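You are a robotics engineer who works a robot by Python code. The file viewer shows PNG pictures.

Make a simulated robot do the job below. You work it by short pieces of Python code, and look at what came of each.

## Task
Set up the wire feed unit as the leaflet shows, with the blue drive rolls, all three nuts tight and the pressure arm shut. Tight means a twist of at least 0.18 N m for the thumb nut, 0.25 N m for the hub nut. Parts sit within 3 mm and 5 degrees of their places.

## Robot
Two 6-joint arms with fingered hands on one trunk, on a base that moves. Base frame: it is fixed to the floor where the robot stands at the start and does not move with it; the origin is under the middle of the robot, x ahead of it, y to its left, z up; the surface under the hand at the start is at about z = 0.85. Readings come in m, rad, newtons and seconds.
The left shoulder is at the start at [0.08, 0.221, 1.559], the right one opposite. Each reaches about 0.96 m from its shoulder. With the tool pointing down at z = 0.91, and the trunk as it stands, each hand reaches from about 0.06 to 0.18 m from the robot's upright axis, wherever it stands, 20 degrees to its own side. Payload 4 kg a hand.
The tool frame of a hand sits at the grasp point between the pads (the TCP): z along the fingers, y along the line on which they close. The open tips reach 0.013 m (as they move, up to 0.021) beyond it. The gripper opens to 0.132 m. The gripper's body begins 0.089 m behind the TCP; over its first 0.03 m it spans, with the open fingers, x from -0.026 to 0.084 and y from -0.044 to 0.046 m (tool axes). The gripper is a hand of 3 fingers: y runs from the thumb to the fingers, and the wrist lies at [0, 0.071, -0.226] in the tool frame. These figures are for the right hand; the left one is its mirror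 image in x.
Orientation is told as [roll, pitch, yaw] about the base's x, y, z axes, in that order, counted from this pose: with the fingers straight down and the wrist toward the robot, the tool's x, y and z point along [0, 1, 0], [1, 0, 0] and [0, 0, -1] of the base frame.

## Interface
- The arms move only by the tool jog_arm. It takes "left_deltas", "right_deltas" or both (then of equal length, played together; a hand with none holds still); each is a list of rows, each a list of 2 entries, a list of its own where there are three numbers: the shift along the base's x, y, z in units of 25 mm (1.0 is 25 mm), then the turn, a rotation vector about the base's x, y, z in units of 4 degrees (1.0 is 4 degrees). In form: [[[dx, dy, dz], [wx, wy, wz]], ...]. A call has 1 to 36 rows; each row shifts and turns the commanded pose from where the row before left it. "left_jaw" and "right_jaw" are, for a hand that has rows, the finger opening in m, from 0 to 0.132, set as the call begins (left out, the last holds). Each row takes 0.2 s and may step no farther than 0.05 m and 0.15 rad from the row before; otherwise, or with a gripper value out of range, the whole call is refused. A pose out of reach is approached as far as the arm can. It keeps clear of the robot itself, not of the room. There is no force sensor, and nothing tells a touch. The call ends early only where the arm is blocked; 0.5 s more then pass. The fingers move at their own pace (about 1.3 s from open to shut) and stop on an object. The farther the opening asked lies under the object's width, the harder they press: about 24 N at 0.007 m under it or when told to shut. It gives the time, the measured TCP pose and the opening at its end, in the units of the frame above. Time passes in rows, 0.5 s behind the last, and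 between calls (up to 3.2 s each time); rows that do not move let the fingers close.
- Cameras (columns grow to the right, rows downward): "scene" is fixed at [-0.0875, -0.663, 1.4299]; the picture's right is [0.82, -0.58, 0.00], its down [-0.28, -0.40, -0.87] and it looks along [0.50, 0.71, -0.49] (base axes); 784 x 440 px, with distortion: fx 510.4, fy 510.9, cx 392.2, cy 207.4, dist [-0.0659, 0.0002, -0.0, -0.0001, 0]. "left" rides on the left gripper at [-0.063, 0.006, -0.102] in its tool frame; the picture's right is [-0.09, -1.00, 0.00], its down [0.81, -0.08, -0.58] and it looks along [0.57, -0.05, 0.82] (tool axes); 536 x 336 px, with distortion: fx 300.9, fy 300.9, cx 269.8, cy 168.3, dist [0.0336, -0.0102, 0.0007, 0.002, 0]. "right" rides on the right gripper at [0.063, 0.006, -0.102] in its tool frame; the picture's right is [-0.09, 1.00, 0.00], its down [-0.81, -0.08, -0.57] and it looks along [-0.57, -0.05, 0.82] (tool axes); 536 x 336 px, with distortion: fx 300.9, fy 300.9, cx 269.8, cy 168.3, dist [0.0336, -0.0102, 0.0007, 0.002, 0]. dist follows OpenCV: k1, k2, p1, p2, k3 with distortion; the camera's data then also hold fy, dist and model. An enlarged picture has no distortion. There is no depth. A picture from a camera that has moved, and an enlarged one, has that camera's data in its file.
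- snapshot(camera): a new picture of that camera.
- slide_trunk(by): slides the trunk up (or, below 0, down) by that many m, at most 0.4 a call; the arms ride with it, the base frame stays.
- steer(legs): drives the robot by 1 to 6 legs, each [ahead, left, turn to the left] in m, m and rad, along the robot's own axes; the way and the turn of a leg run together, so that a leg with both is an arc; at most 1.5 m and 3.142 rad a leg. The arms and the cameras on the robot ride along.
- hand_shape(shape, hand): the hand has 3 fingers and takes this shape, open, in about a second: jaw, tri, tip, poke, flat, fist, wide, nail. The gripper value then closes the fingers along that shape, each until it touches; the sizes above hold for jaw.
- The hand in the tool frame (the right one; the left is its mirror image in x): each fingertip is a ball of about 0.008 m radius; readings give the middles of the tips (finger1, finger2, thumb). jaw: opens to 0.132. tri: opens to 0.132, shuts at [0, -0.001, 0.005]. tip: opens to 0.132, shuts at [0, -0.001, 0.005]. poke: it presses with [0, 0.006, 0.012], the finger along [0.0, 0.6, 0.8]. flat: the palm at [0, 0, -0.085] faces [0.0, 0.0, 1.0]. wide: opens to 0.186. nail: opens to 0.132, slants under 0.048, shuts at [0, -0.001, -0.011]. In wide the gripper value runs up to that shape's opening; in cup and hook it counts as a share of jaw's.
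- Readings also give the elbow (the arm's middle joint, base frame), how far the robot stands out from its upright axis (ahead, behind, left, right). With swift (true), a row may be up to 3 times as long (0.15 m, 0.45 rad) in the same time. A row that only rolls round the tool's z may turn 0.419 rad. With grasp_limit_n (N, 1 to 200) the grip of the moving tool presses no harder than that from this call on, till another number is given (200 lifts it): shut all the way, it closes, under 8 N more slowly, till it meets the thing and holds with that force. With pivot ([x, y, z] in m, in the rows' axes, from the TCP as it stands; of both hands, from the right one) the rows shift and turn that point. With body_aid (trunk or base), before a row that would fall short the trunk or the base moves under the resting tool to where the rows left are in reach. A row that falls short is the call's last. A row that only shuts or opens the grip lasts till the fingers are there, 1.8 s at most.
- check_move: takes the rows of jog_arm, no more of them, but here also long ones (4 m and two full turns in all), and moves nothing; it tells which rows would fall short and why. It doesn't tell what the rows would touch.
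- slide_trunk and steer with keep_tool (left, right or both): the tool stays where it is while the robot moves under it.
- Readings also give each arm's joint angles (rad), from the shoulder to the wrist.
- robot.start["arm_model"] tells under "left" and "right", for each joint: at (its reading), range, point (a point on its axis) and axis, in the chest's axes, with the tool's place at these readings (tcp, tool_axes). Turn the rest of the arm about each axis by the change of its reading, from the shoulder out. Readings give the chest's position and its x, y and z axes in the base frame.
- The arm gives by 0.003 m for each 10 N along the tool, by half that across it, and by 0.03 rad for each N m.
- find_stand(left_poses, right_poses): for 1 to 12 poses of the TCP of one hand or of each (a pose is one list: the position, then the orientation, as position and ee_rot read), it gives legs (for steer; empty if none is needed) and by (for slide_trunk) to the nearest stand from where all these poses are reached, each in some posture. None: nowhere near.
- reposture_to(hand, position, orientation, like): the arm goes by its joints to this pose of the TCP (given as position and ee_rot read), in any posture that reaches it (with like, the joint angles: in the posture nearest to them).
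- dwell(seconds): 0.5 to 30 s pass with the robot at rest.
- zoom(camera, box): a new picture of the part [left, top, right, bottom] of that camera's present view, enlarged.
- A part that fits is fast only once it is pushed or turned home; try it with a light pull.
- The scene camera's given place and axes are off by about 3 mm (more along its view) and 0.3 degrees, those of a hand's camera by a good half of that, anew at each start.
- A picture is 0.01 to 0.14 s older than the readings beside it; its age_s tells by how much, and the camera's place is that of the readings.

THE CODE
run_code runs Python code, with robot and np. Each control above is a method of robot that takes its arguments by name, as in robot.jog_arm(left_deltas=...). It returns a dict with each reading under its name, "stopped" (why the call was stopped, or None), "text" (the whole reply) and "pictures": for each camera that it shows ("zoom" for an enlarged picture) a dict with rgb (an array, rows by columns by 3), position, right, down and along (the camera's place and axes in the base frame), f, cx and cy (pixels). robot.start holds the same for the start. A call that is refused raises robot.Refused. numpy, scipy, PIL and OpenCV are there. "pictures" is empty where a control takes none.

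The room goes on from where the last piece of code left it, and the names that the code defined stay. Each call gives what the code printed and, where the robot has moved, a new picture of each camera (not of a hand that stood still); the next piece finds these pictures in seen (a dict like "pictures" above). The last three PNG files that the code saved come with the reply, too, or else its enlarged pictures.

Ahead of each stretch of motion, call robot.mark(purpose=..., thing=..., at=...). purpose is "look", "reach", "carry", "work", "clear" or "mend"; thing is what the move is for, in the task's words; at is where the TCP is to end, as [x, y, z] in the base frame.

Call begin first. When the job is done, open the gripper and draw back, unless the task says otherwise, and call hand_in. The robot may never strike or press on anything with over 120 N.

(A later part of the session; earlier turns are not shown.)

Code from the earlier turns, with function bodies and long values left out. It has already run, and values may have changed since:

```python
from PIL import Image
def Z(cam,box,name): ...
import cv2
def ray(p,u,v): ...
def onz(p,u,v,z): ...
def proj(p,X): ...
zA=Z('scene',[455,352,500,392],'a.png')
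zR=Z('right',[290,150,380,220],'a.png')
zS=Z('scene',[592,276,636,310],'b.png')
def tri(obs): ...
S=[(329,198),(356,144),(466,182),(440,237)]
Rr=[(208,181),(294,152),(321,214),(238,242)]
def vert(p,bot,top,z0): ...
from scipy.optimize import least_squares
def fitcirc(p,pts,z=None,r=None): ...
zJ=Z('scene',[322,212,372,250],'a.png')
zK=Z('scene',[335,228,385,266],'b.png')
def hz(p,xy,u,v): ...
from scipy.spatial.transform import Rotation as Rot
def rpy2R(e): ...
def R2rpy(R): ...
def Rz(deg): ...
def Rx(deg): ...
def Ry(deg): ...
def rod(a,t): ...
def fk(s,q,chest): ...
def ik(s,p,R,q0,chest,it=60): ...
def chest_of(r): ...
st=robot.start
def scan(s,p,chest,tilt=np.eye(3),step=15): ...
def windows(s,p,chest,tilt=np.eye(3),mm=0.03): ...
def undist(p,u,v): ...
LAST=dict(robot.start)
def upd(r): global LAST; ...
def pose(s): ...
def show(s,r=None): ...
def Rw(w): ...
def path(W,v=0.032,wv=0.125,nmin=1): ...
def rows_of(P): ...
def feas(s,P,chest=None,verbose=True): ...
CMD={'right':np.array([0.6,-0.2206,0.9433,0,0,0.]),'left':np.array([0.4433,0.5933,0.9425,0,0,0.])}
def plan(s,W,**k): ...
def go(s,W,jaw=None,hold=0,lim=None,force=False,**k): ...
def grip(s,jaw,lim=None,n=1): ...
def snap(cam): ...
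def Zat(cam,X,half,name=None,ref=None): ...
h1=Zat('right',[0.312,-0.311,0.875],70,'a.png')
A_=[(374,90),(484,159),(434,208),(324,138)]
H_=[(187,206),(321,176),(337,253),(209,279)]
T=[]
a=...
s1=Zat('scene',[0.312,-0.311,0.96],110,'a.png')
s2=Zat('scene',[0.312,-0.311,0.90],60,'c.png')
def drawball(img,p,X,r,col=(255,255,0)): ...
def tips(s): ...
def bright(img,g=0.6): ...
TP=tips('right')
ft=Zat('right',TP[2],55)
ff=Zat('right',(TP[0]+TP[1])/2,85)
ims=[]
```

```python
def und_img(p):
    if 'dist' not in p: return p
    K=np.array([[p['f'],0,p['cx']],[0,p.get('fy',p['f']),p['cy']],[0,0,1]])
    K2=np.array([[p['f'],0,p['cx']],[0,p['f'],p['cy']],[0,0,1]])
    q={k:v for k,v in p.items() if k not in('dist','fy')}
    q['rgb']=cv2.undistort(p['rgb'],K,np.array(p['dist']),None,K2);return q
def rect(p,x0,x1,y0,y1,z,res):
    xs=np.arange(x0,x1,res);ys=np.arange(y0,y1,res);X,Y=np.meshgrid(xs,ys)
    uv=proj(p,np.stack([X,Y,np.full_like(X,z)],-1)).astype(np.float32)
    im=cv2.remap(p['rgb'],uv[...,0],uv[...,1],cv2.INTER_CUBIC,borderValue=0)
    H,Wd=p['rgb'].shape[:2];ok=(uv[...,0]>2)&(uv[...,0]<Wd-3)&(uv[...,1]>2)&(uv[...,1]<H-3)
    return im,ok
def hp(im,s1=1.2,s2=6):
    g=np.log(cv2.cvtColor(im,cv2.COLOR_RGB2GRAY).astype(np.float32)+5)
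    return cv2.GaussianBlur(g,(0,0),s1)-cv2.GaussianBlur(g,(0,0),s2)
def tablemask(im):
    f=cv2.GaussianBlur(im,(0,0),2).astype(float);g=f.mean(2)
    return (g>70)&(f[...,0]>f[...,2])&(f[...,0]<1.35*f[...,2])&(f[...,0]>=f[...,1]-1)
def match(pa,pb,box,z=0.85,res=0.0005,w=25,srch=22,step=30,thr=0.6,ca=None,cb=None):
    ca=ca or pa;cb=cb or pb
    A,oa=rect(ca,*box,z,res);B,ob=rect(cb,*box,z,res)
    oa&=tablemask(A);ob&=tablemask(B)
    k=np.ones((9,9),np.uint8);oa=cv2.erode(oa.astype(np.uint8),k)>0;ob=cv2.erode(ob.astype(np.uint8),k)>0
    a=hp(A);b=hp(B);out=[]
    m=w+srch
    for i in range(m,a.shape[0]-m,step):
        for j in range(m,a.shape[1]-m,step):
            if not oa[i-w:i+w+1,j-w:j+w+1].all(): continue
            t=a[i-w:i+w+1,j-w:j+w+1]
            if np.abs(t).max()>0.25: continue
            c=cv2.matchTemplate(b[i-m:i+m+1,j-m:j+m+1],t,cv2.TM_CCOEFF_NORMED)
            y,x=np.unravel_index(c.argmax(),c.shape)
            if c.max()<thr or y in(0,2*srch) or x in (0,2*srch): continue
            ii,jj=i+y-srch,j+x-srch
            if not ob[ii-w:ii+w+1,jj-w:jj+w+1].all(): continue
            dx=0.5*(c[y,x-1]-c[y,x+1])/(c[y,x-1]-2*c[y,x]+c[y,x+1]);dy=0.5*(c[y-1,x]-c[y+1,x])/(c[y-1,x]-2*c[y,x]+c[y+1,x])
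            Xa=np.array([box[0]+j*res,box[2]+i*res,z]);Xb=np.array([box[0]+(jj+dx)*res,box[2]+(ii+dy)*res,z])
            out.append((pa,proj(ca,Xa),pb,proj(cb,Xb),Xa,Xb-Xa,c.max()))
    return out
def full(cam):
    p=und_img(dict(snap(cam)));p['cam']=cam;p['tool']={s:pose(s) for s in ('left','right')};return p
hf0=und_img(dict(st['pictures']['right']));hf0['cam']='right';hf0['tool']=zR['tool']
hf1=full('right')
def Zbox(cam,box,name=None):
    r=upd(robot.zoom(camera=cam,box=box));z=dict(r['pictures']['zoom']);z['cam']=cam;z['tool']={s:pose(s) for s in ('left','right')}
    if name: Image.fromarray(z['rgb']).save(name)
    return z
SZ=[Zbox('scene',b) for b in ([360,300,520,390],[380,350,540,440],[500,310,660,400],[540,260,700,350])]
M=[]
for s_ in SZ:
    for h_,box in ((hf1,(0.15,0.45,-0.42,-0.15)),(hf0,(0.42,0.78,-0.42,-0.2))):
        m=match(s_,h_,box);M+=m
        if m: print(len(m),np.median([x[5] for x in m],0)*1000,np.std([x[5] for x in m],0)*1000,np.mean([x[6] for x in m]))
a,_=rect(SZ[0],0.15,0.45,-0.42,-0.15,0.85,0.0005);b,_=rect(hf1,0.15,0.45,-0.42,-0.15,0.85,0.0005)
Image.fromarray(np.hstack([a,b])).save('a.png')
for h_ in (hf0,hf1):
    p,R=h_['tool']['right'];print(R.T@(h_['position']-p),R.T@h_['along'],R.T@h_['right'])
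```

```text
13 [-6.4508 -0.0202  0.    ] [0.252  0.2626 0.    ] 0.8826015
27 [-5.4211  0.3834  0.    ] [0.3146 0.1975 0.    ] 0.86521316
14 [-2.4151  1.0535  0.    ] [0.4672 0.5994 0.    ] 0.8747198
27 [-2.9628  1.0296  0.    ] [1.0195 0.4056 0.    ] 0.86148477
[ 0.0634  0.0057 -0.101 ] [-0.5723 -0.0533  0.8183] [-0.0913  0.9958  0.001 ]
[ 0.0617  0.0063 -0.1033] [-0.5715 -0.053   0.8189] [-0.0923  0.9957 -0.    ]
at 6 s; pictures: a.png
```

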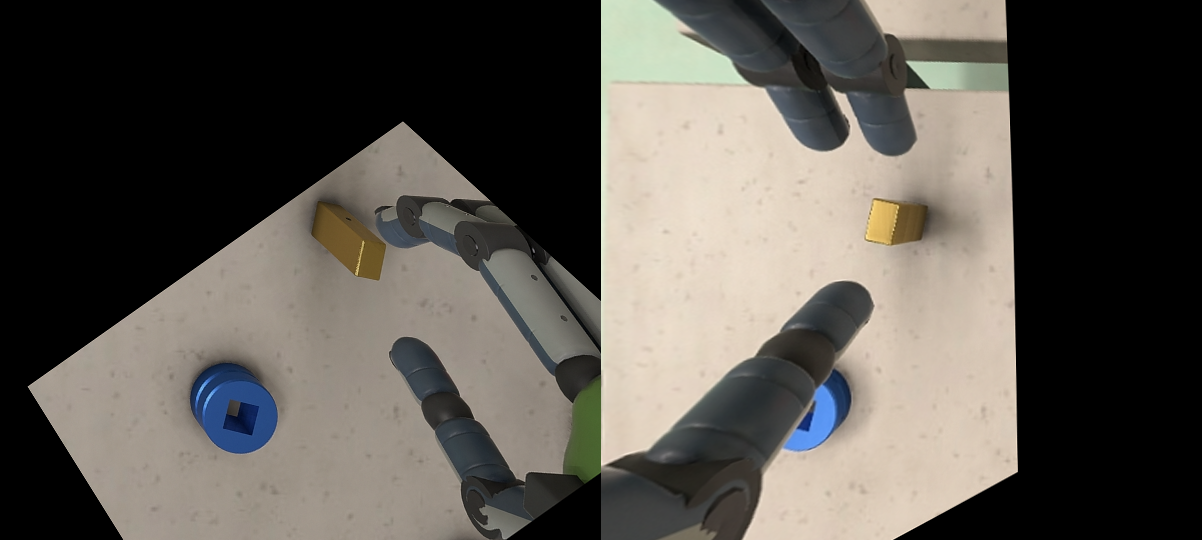

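```python
CAL={c:np.zeros(6) for c in ('scene','right','left')};NUI={};ZT=0.85
def pkey(p): return (p['cam'],)+tuple(np.round(p['position'],4))
def corr(p,cal=None,nui=None):
    cal=CAL[p['cam']] if cal is None else cal
    nui=NUI.get(pkey(p),np.zeros(6)) if nui is None else nui
    d=cal+nui
    R=np.array([p['right'],p['down'],p['along']]).T
    R2=R@Rot.from_rotvec(d[3:]).as_matrix()
    q=dict(p);q['position']=np.array(p['position'])+R@d[:3];q['right'],q['down'],q['along']=R2.T;return q
def onz_v(p,uv,z):
    d=p['along']+np.outer((uv[:,0]-p['cx'])/p['f'],p['right'])+np.outer((uv[:,1]-p['cy'])/p['f'],p['down'])
    return p['position']+d*((z-p['position'][2])/d[:,2])[:,None]
PTS=[]  # lists of (pic,u,v) of one fixed point
def bundle(verbose=True):
    global ZT
    G={}
    for m in M: G.setdefault((id(m[0]),id(m[2])),[m[0],m[2],[],[]]);g=G[(id(m[0]),id(m[2]))];g[2].append(m[1]);g[3].append(m[3])
    G=[(a,b,np.array(u),np.array(v)) for a,b,u,v in G.values()]
    keys=sorted({pkey(p) for g in G for p in g[:2] if p['cam']!='scene'}|{pkey(o[0]) for P in PTS for o in P if o[0]['cam']!='scene'})
    cams=['scene','right','left']
    sig=np.r_[[0.003,0.003,0.005,0.005,0.005,0.005],[0.0016]*3+[0.003]*3,[0.0016]*3+[0.003]*3,0.003,([0.0005]*3+[0.0012]*3)*len(keys)]
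    def f(x):
        y=x*sig;cal={c:y[6*i:6*i+6] for i,c in enumerate(cams)};z=0.85+y[18];nu={k:y[19+6*i:25+6*i] for i,k in enumerate(keys)}
        cache={}
        def C(p):
            if id(p) not in cache: cache[id(p)]=corr(p,cal[p['cam']],nu.get(pkey(p),np.zeros(6)))
            return cache[id(p)]
        r=[x]
        for a,b,u,v in G:
            e=((onz_v(C(a),u,z)-onz_v(C(b),v,z))[:,:2]/0.0003).ravel();r.append(e/np.sqrt(1+(e/2)**2)**0.5)
        for P in PTS:
            O=[(C(p),u,v) for p,u,v in P];X,_=tri(O)
            for p,u,v in O:
                o,d=ray(p,u,v);e=(X-o)-d*((X-o)@d);r.append(e/0.00025)
        return np.concatenate(r)
    s=least_squares(f,np.zeros(len(sig)));y=s.x*sig
    sd=np.sqrt(np.diag(np.linalg.inv(s.jac.T@s.jac)))*sig
    for i,c in enumerate(cams):
        CAL[c]=y[6*i:6*i+6]
        if verbose: print(c,(CAL[c]*1000).round(1),'+-',(sd[6*i:6*i+6]*1000).round(1))
    ZT=0.85+y[18]
    for i,k in enumerate(keys): NUI[k]=y[19+6*i:25+6*i]
    if verbose: print('table',round(ZT,4),'+-',round(sd[18],4),'rms',np.sqrt(np.mean(s.fun[len(sig):]**2)).round(2),'nuis max',np.abs(s.x[19:]).max().round(1))
for a,h in zip(A_,H_): PTS.append([(zA,*a),(h1,*h)])
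for s_,r_ in zip(S,Rr): PTS.append([(zS,*s_),(zR,*r_)])
bundle()
def ctri(obs): return tri([(corr(p),u,v) for p,u,v in obs])
T=np.array([ctri(P)[0] for P in PTS[:4]]);print(T,T.mean(0),[ctri(P)[1] for P in PTS])
ims=[]
for z in (ff,s2):
    im=bright(z['rgb']).copy()
    for X in TP: drawball(im,corr(z),X,0.008)
    ims.append(im)
Image.fromarray(cv2.resize(ims[0],None,fx=1.5,fy=1.5)).save('b.png');Image.fromarray(ims[1]).save('c.png')
```

```text
scene [-1.5  0.8  0.4 -0.8 -2.6  0.8] +- [1.8 1.6 4.  1.4 2.2 1.6]
right [-0.9 -2.1 -2.1 -0.9 -0.9  1.3] +- [1.  0.9 1.2 1.6 1.9 1.9]
left [ 0.  0.  0.  0. -0.  0.] +- [1.6 1.6 1.6 3.  3.  3. ]
table 0.849 +- 0.0016 rms 0.45 nuis max 0.8
[[ 0.3123 -0.2996  0.881 ]
 [ 0.3158 -0.3168  0.8808]
 [ 0.3047 -0.3189  0.8807]
 [ 0.3013 -0.3018  0.8807]] [ 0.3085 -0.3093  0.8808] [[0.13, 0.13], [0.0, 0.0], [0.04, 0.04], [0.12, 0.12], [0.08, 0.08], [0.23, 0.23], [0.22, 0.22], [0.16, 0.16]]
at 6 s; pictures: b.png, c.png
```

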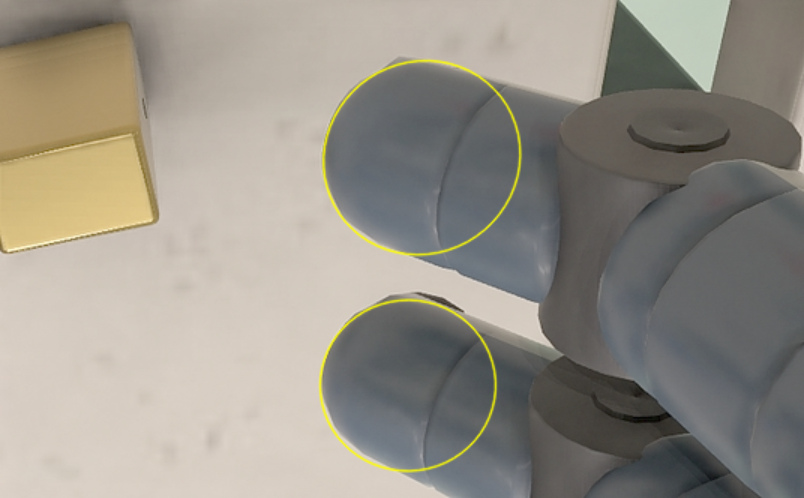

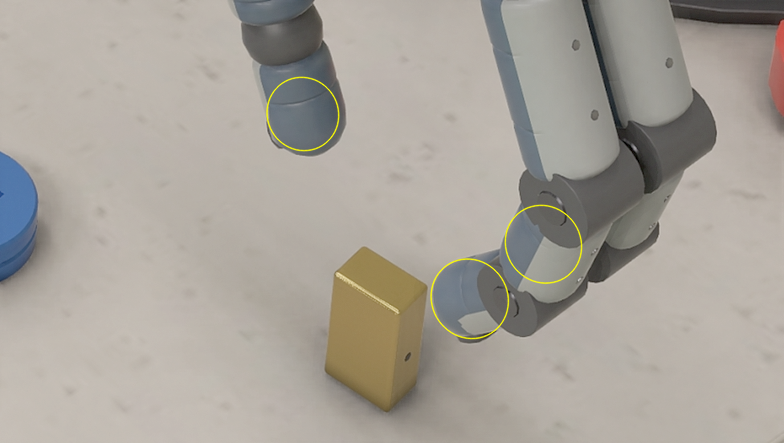

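```python
def onplane(p,u,v,P0,n):
    o,d=ray(p,u,v);return o+d*((P0-o)@n)/(d@n)
pT,RT=pose('right')
def toolpt(p,u,v,x): return RT.T@(onplane(corr(p),u,v,pT+RT@[x,0,0],RT[:,0])-pT)
print('DIP',toolpt(s2,503,298,-0.021),'PIP',toolpt(s2,547,208,-0.023),'MCP',toolpt(s1,445,192,-0.012),'nail',toolpt(s2,477,342,-0.012))
print('thumb IP',toolpt(s1,316,230,0),'thumb MCP',toolpt(s1,272,158,-0.012),'palm low',toolpt(s1,440,185,-0.02))
def O(p,u,v,z): return onz(corr(p),u,v,z)
dzc=ZT-0.85
print('lug tops',np.array([O(zK,*q,0.8935+dzc) for q in [(242,161),(261,151),(297,177),(279,189),(263,113),(286,103),(302,115),(278,124),(368,110),(386,103),(425,135),(404,142),(361,194),(386,183),(403,195),(380,207)]]))
print('studs',O(zK,329,157,0.9155+dzc),O(zJ,282,183,0.9155+dzc))
```

```text
DIP [-0.021   0.0441 -0.0134] PIP [-0.023   0.0528 -0.0465] MCP [-0.012   0.0309 -0.087 ] nail [-0.012   0.0328  0.0149]
thumb IP [ 0.     -0.0375 -0.0137] thumb MCP [-0.012  -0.0532 -0.0474] palm low [-0.02    0.0342 -0.0969]
lug tops [[0.3119 0.0593 0.8925]
 [0.316  0.0601 0.8925]
 [0.3168 0.05   0.8925]
 [0.3126 0.0486 0.8925]
 [0.3222 0.0699 0.8925]
 [0.327  0.0703 0.8925]
 [0.3272 0.0656 0.8925]
 [0.3225 0.0655 0.8925]
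 [0.337  0.0605 0.8925]
 [0.3406 0.0606 0.8925]
 [0.3407 0.0486 0.8925]
 [0.3367 0.0488 0.8925]
 [0.3227 0.0396 0.8925]
 [0.3278 0.04   0.8925]
 [0.3281 0.0354 0.8925]
 [0.3232 0.0346 0.8925]]
studs [0.3073 0.0228 0.9145] [0.3057 0.083  0.9145]
at 6 s; pictures: none, as the robot has not moved
```

```python
def off(s):
    p,R=pose(s);return np.r_[CMD[s][:3]-p,0,0,0]
def rel(s,W):
    o=off(s);return [np.array(list(w)+[0]*(6-len(w)),float)+o for w in W]
r=go('right',rel('right',[[0.3083,-0.3082,0.897,-80.5],[0.3083,-0.3082,0.8813,-78.5]]),jaw=0.028,v=0.012)
def overlay(z,s='right',pts=(),name=None,sc=1.5,g=0.7,lines=()):
    c=corr(z);im=bright(z['rgb'],g).copy()
    if sc!=1:
        im=cv2.resize(im,None,fx=sc,fy=sc,interpolation=cv2.INTER_CUBIC);c['f']*=sc;c['cx']=(c['cx']+.5)*sc-.5;c['cy']=(c['cy']+.5)*sc-.5
    if s:
        for X in tips(s): drawball(im,c,X,0.008)
    for X in pts:
        u=proj(c,X);cv2.drawMarker(im,(int(round(u[0])),int(round(u[1]))),(0,255,0),cv2.MARKER_CROSS,9,1)
    for L in lines: cv2.polylines(im,[np.round(proj(c,np.array(L))*16).astype(np.int32)],True,(0,255,255),1,cv2.LINE_AA,4)
    if name: Image.fromarray(im).save(name)
    return im
h3=Zat('right',[0.3085,-0.3093,0.875],110);overlay(h3,pts=T,name='a.png')
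s3=Zat('scene',[0.3085,-0.3093,0.875],50);overlay(s3,pts=T,name='b.png',sc=1)
pT,RT=pose('right');print(RT.T@(h3['position']-pT),(T-pT)@RT, LAST['right_fingertips'])
```

```text
right t 7.6 pos [ 0.3084 -0.309   0.882 ] rpy [  0.    -0.06 -78.44] open 0.0264 q [ 0.58 -0.23  0.    1.68  0.51 -1.94  0.86] chest [0.0028, 0.0017, 1.5595] stopped None
 err mm [-2.  -0.4  0.7] deg [-0.06 -0.01  0.06]
[ 0.0638  0.0064 -0.1021] [[ 0.0057 -0.0085  0.001 ]
 [ 0.0057  0.0091  0.0012]
 [-0.0056  0.009   0.0013]
 [-0.0055 -0.0085  0.0013]] [[0.0124, 0.0208, 0.0054], [-0.0121, 0.0211, 0.0044], [-0.0001, -0.0239, 0.0035]]
at 8 s; pictures: scene, right, a.png, b.png
```

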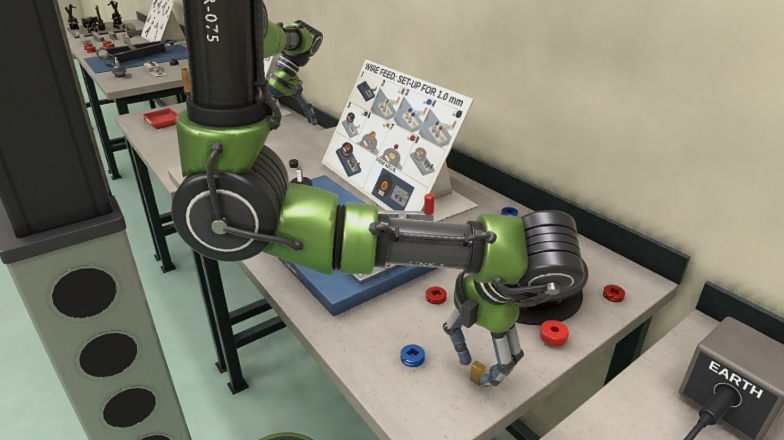

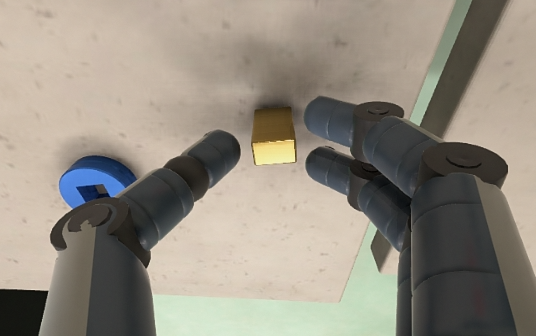

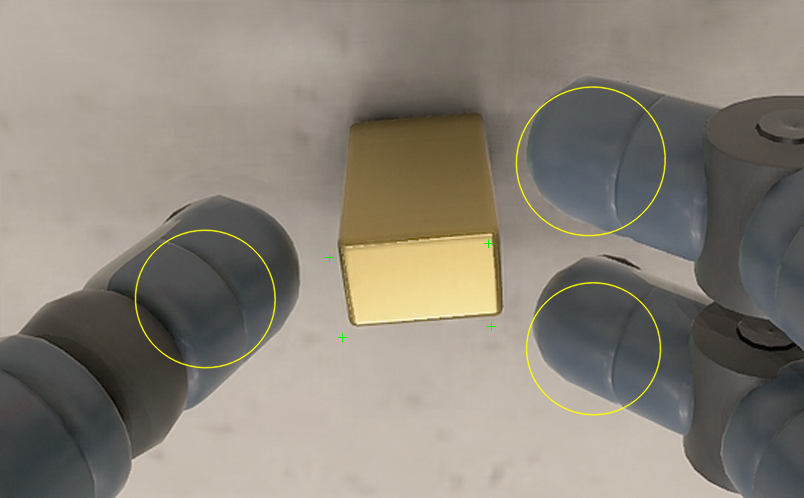

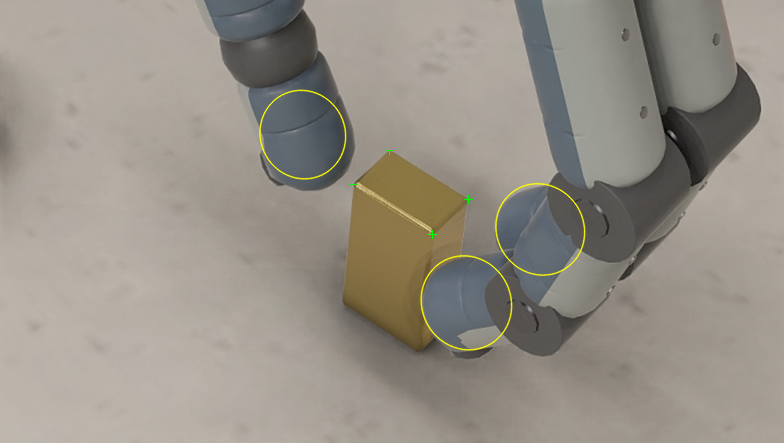

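```python
def mk(al,ri):
    al=np.array(al)/np.linalg.norm(al);ri=np.array(ri)-al*(al@ri);ri/=np.linalg.norm(ri);return np.array([ri,np.cross(al,ri),al]).T
MNT={'right':(np.array([0.063,0.006,-0.102]),mk([-0.572,-0.053,0.8186],[-0.092,0.9958,0.0005])),
     'left':(np.array([-0.063,0.006,-0.102]),mk([0.572,-0.053,0.8186],[-0.092,-0.9958,-0.0005]))}
def base_cam(p):
    if '_b' not in p:
        R=np.array([p['right'],p['down'],p['along']]).T;t=np.array(p['position'],float)
        U,_,V=np.linalg.svd(R);R=U@V
        if p['cam']!='scene':
            tp,tR=p['tool'][p['cam']];mt,mR=MNT[p['cam']]
            R2=tR@mR;R=R@Rot.from_rotvec(0.5*Rot.from_matrix(R.T@R2).as_rotvec()).as_matrix()
            t=0.2*t+0.8*(tp+R@mR.T@mt)
        p['_b']=(t,R)
    return p['_b']
def corr(p,cal=None,nui=None):
    cal=CAL[p['cam']] if cal is None else cal
    nui=NUI.get(pkey(p),np.zeros(6)) if nui is None else nui
    d=cal+nui;t,R=base_cam(p)
    R2=R@Rot.from_rotvec(d[3:]).as_matrix()
    q=dict(p);q['position']=t+R@d[:3];q['right'],q['down'],q['along']=R2.T;return q
def up(u,v,sc=1.5): return ((u+.5)/sc-.5,(v+.5)/sc-.5)
for i,q in enumerate([(339,245),(498,233),(504,316),(351,328)]): PTS[i].append((h3,*up(*q)))
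hf2=full('right')
for s_ in SZ[:2]: M+=match(s_,hf2,(0.15,0.45,-0.42,-0.15),ca=corr(s_),cb=corr(hf2),srch=10)
print(len(M));bundle()
T=np.array([ctri(P)[0] for P in PTS[:4]]);print((T-pT)@RT,T.mean(0))
_=overlay(h3,pts=T,name='a.png')
```

```text
108
scene [-1.   1.1  1.6 -0.8 -2.  -0.3] +- [1.7 1.6 3.8 1.3 2.1 1.5]
right [-0.5 -1.9 -2.  -0.6 -0.9  1. ] +- [0.9 0.9 1.1 1.4 1.8 1.8]
left [ 0.  0.  0.  0. -0. -0.] +- [1.6 1.6 1.6 3.  3.  3. ]
table 0.8492 +- 0.0015 rms 0.41 nuis max 1.1
[[ 0.0064 -0.0077  0.001 ]
 [ 0.0064  0.0098  0.001 ]
 [-0.0049  0.0098  0.0012]
 [-0.0048 -0.0077  0.0012]] [ 0.3094 -0.3099  0.8809]
at 8 s; pictures: a.png
```

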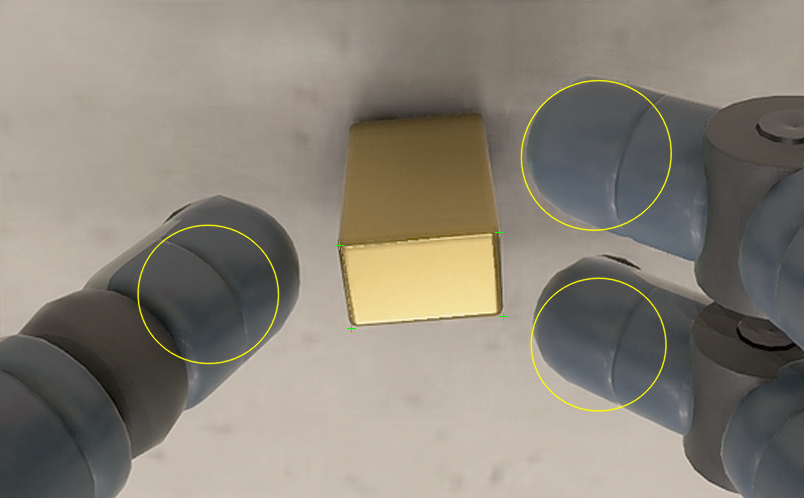

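```python
r=grip('right',0.0,lim=7)
h4=Zat('right',[0.3094,-0.3099,0.875],110);overlay(h4,pts=T,name='a.png')
s4=Zat('scene',[0.3085,-0.3093,0.875],50);_=overlay(s4,pts=T,name='b.png',sc=1)
```

```text
right t 9.2 pos [ 0.3082 -0.3088  0.8818] rpy [  0.    -0.06 -78.44] open 0.0105 q [ 0.58 -0.23  0.    1.68  0.51 -1.94  0.86] chest [0.0028, 0.0018, 1.5594] stopped None
 tips [[0.0116, 0.0116, 0.0047], [-0.0117, 0.0158, 0.0051], [-0.0001, -0.0135, 0.0043]]
at 9 s; pictures: scene, right, a.png, b.png
```

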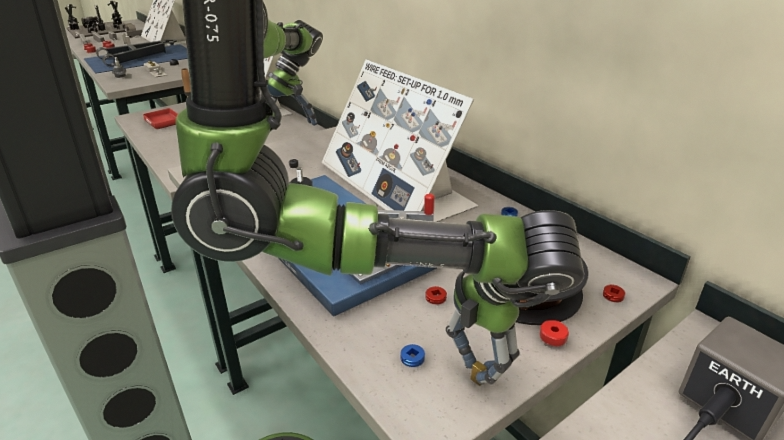

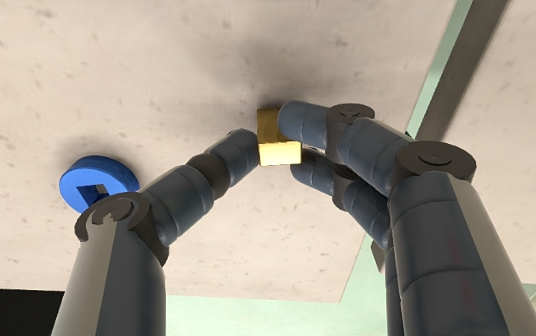

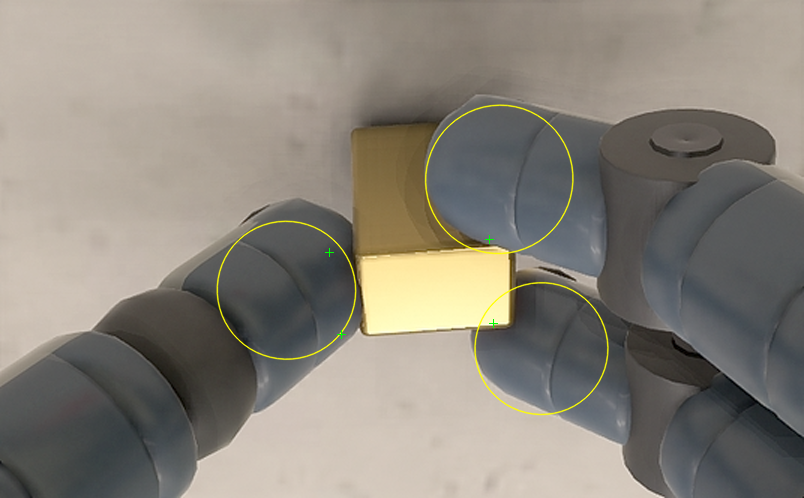

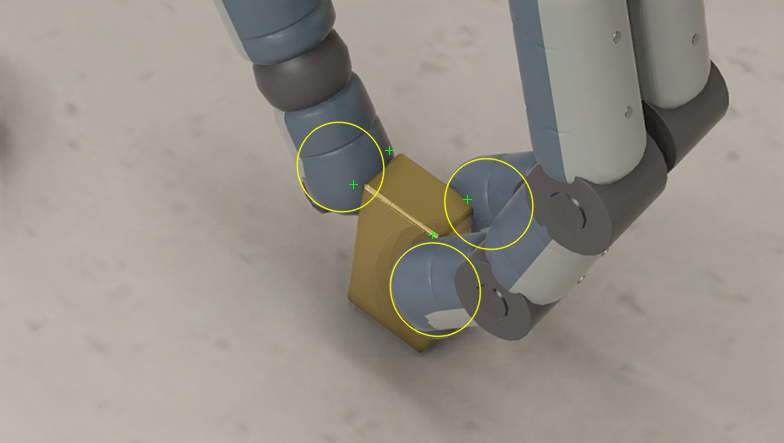

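```python
robot.mark(purpose='carry',thing='brass wire guide block',at=[0.326,0.052,0.918])
c=CMD['right']
r=go('right',[[c[0],c[1],c[2]+0.008,-80.5]],v=0.004)
print(LAST['right_fingertips'])
h5=Zat('right',pose('right')[0]-[0,0,0.007],110);overlay(h5,name='a.png')
s5=Zat('scene',pose('right')[0]-[0,0,0.007],50);_=overlay(s5,name='b.png',sc=1)
```

```text
right t 10.4 pos [ 0.3087 -0.3089  0.8903] rpy [ -0.29  -0.17 -80.27] open 0.0097 q [ 0.58 -0.24  0.    1.72  0.52 -1.95  0.9 ] chest [0.0029, 0.0017, 1.5594] stopped None
 err mm [-1.7 -0.3  1. ] deg [-0.22  0.25  0.23]
[[0.011, 0.0109, 0.0049], [-0.0121, 0.0152, 0.0065], [-0.0001, -0.0135, 0.0043]]
at 10 s; pictures: scene, right, a.png, b.png
```

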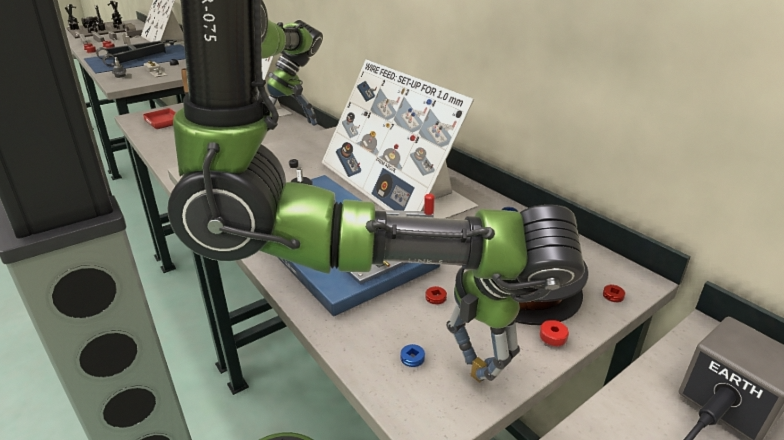

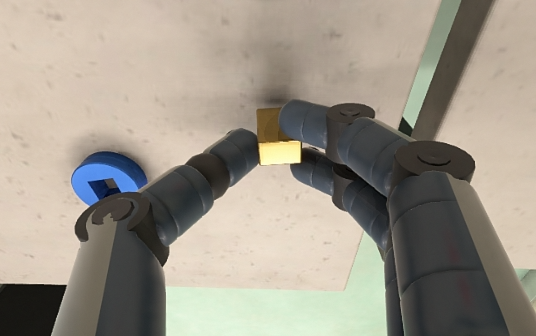

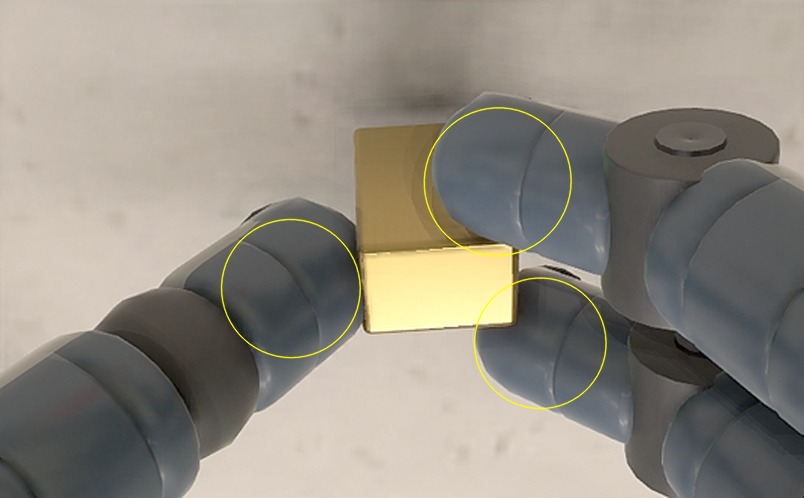

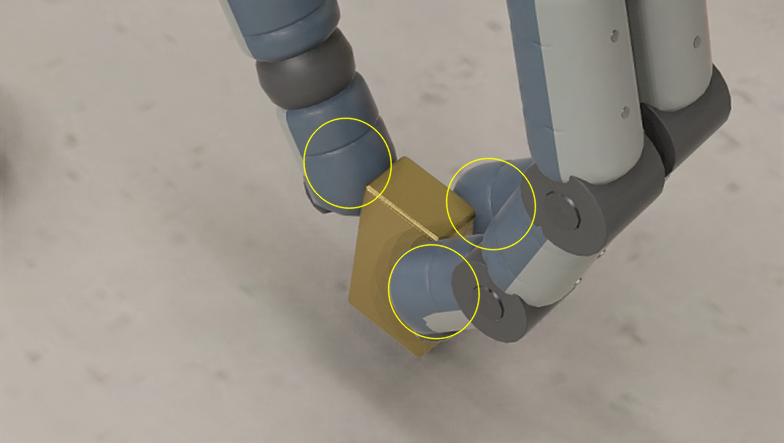

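```python
def fitpose(obs,p0,R0_,verbose=True):
    # obs: (pic,u,v,model point)
    C={id(o[0]):corr(o[0]) for o in obs}
    def f(x):
        R=Rot.from_rotvec(x[3:]).as_matrix()@R0_;r=[]
        for p,u,v,m in obs:
            o,d=ray(C[id(p)],u,v);X=p0+x[:3]+R@np.array(m)-o;r.append((X-d*(X@d))*1000)
        return np.concatenate(r)
    s=least_squares(f,np.zeros(6),x_scale=[1e-3]*3+[0.05]*3)
    if verbose: print('res mm',np.linalg.norm(s.fun.reshape(-1,3),axis=1).round(2))
    return p0+s.x[:3],Rot.from_rotvec(s.x[3:]).as_matrix()@R0_
a_,b_,hh=0.00565,0.00875,0.0316
pT,RT=pose('right')
obs=[(h5,*up(361,251),(a_,-b_,0)),(h5,*up(517,243),(a_,b_,0)),(h5,*up(519,326),(-a_,b_,0)),(h5,*up(367,334),(-a_,-b_,0)),(h5,*up(355,129),(a_,-b_,hh)),
     (s5,364,189,(-a_,-b_,0)),(s5,404,156,(a_,-b_,0)),(s5,439,241,(-a_,b_,0)),(s5,348,299,(-a_,-b_,hh)),(s5,419,358,(-a_,b_,hh))]
pb,Rb=fitpose(obs,pT,RT)
print('top in tool',RT.T@(pb-pT),'bottom',RT.T@(pb+Rb@[0,0,hh]-pT),'rot in tool',np.degrees(Rot.from_matrix(RT.T@Rb).as_rotvec()))
LT=np.array([O(zK,*q,0.8935+ZT-0.85) for q in [(242,161),(261,151),(297,177),(279,189),(263,113),(286,103),(302,115),(278,124),(368,110),(386,103),(425,135),(404,142),(361,194),(386,183),(403,195),(380,207)]])
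print(LT.mean(0))
```

```text
res mm [0.44 0.05 0.51 0.48 0.43 0.63 0.5  0.71 0.44 0.47]
top in tool [-0.0001  0.0036  0.0011] bottom [0.0008 0.0018 0.0327] rot in tool [3.281  1.5119 3.1482]
[0.3263 0.0519 0.8927]
at 10 s; pictures: none, as the robot has not moved
```

```python
Wf=[0,0,0,-85.8,-3.3,-1.5];Rf=Rw(Wf);bt=np.array([0.0008,0.0018,0.0327])
pf=np.array([0.3263,0.0519,0.899])-Rf@bt;print(pf)
W=rel('right',[[0.309,-0.295,0.915,-88,-1,0],[0.313,-0.20,0.955,-90,-2,-1],[0.323,-0.01,0.965,-86,-3.3,-1.5],[pf[0],pf[1],0.955,*Wf[3:]],[*pf,*Wf[3:]]])
P=plan('right',W,v=0.028);feas('right',P);print(P[-8:])
r=go('right',W,v=0.028)
print(LAST['right_fingertips'])
h6=Zat('right',[0.3263,0.0519,0.90],110);overlay(h6,name='a.png',pts=LT)
s6=Zat('scene',[0.3263,0.0519,0.905],45);_=overlay(s6,name='b.png',sc=1,pts=LT)
```

```text
[0.3261 0.0556 0.9316]
n 17 margins [0.07, 0.09, 0.12, 0.14, 0.18, 0.23, 0.29, 0.35, 0.4, 0.45, 0.49, 0.52, 0.56, 0.59, 0.64, 0.68, 0.71, 0.74] q_end [-0.7  -0.11  0.    1.72  0.55 -1.27  2.14]
[[  0.3209  -0.0818   0.9625 -87.4038  -3.0235  -1.4146]
 [  0.3224  -0.055    0.9634 -86.6923  -3.1819  -1.4647]
 [  0.3238  -0.0284   0.9639 -86.1799  -3.2783  -1.4937]
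 [  0.3251  -0.0012   0.9639 -85.964   -3.3     -1.5   ]
 [  0.3267   0.0326   0.9613 -85.8575  -3.3     -1.5   ]
 [  0.3277   0.055    0.9556 -85.8021  -3.3     -1.5   ]
 [  0.3278   0.0559   0.9421 -85.8     -3.3     -1.5   ]
 [  0.3278   0.0559   0.9306 -85.8     -3.3     -1.5   ]]
right t 14.3 pos [0.3269 0.0553 0.9294] rpy [ -1.55  -3.38 -85.77] open 0.01 q [-0.71 -0.12  0.    1.74  0.54 -1.26  2.14] chest [0.0016, 0.0019, 1.558] stopped None
 err mm [-0.9 -0.6 -1.2] deg [-0.08  0.04  0.03]
[[0.0119, 0.0093, 0.0036], [-0.0121, 0.0152, 0.0065], [0.0, -0.0123, 0.0029]]
at 14 s; pictures: scene, right, a.png, b.png
```

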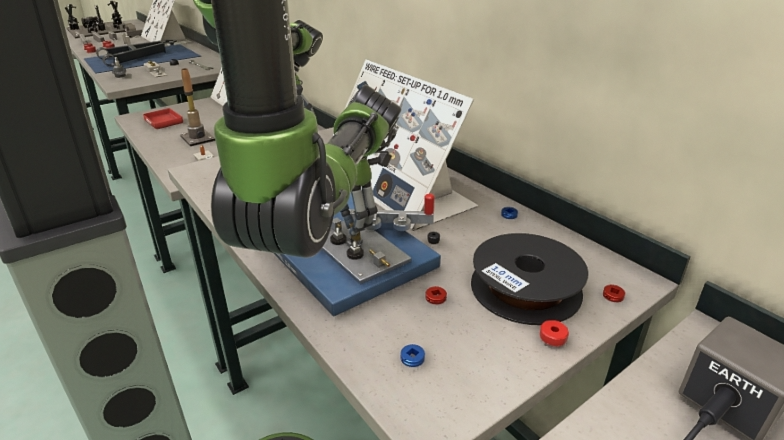

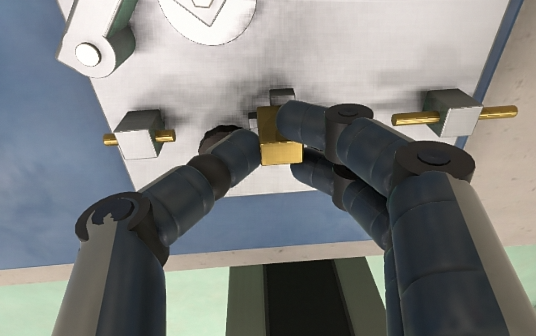

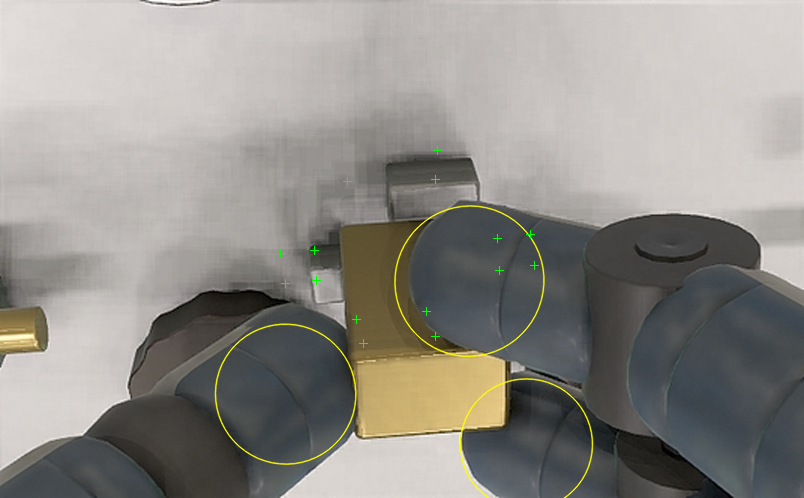

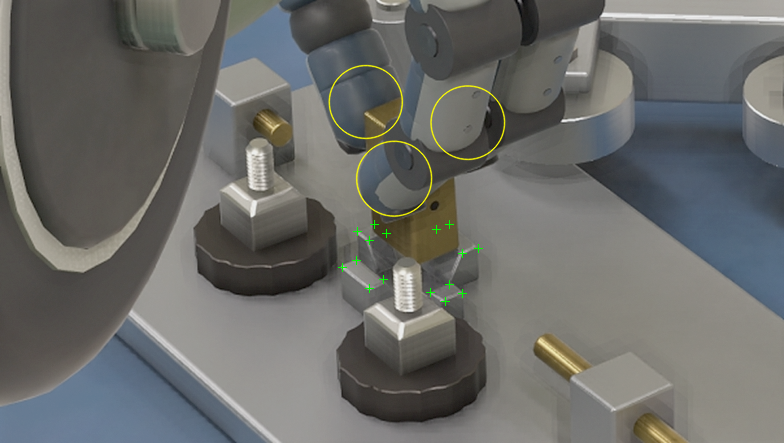

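```python
def big(z,name,sc=2,g=1.0):
    Image.fromarray(cv2.resize(bright(z['rgb'],g),None,fx=sc,fy=sc,interpolation=cv2.INTER_CUBIC)).save(name)
h7=Zbox('right',[50,30,220,170]);big(h7,'a.png',2,1.5)
h8=Zbox('right',[380,70,530,160]);big(h8,'b.png',2,1.5)
h9=Zbox('right',[225,75,335,175]);big(h9,'c.png',2,1.2)
```

```text
at 14 s; pictures: a.png, b.png, c.png
```

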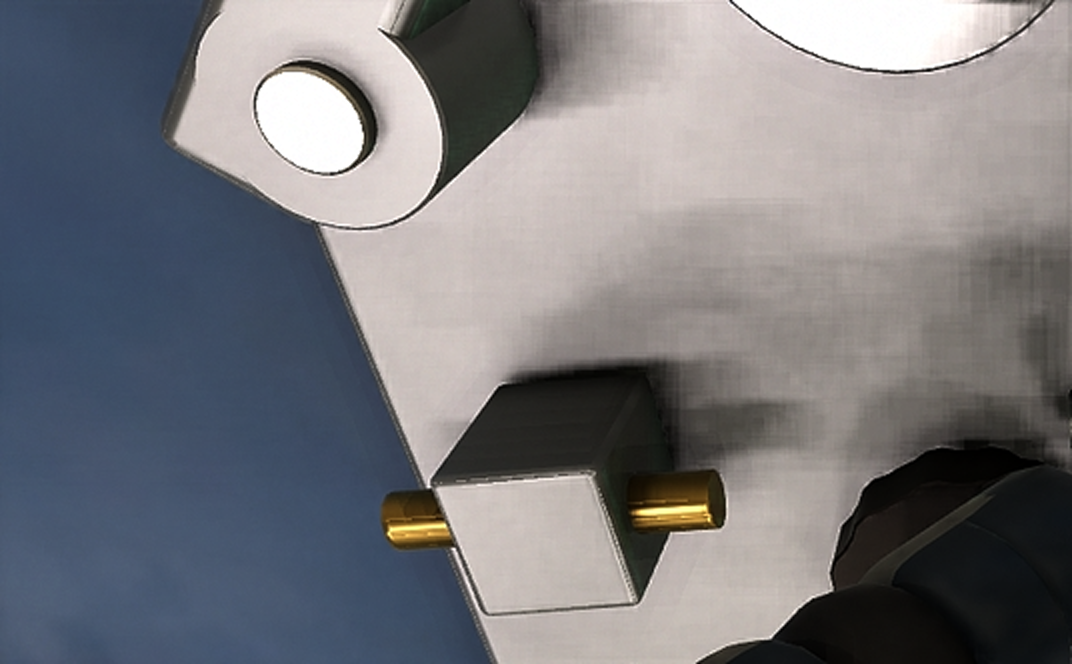

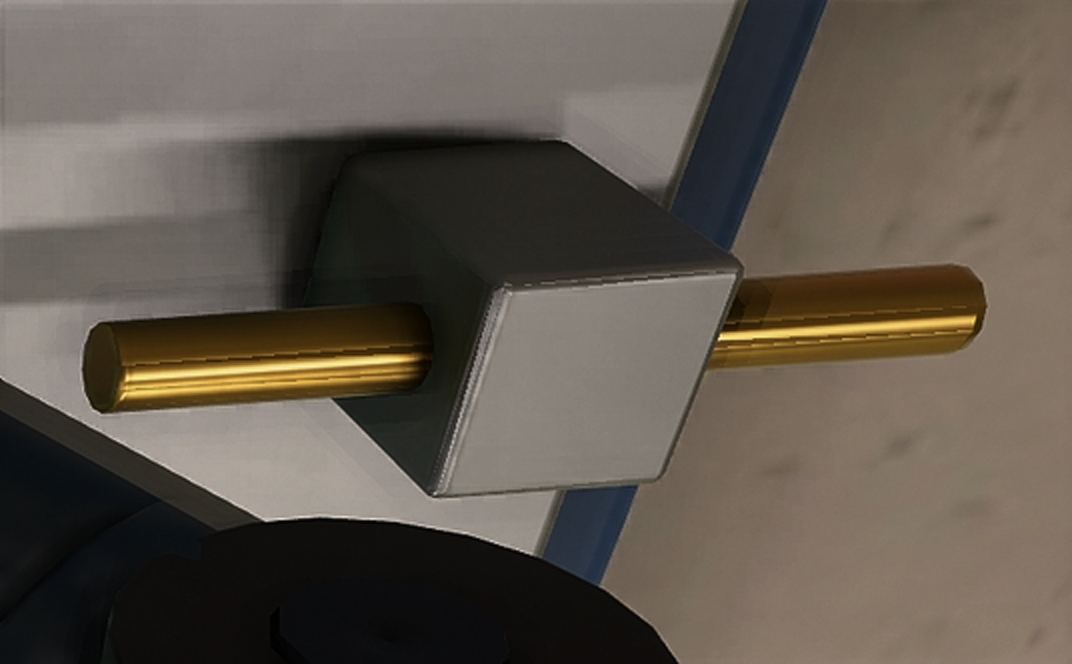

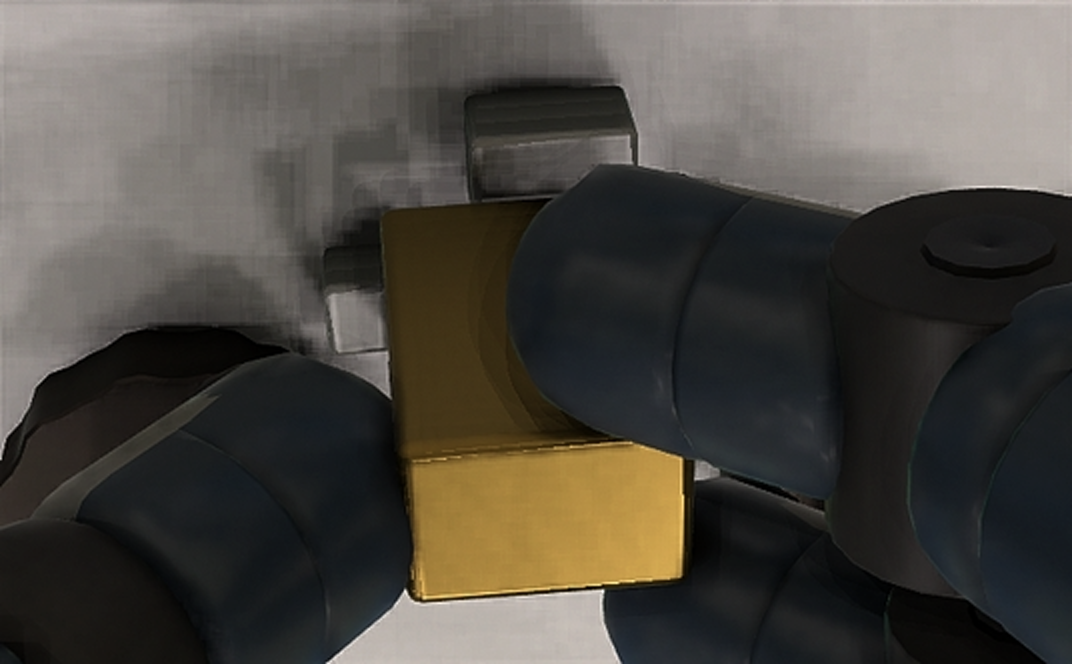

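```python
s7=Zat('scene',[0.325,0.05,0.90],24);big(s7,'a.png',1.5)
s8=Zat('scene',[0.327,-0.025,0.90],24);big(s8,'b.png',1.5)
big(zJ,'c.png',1.5)
```

```text
at 14 s; pictures: a.png, b.png, c.png
```

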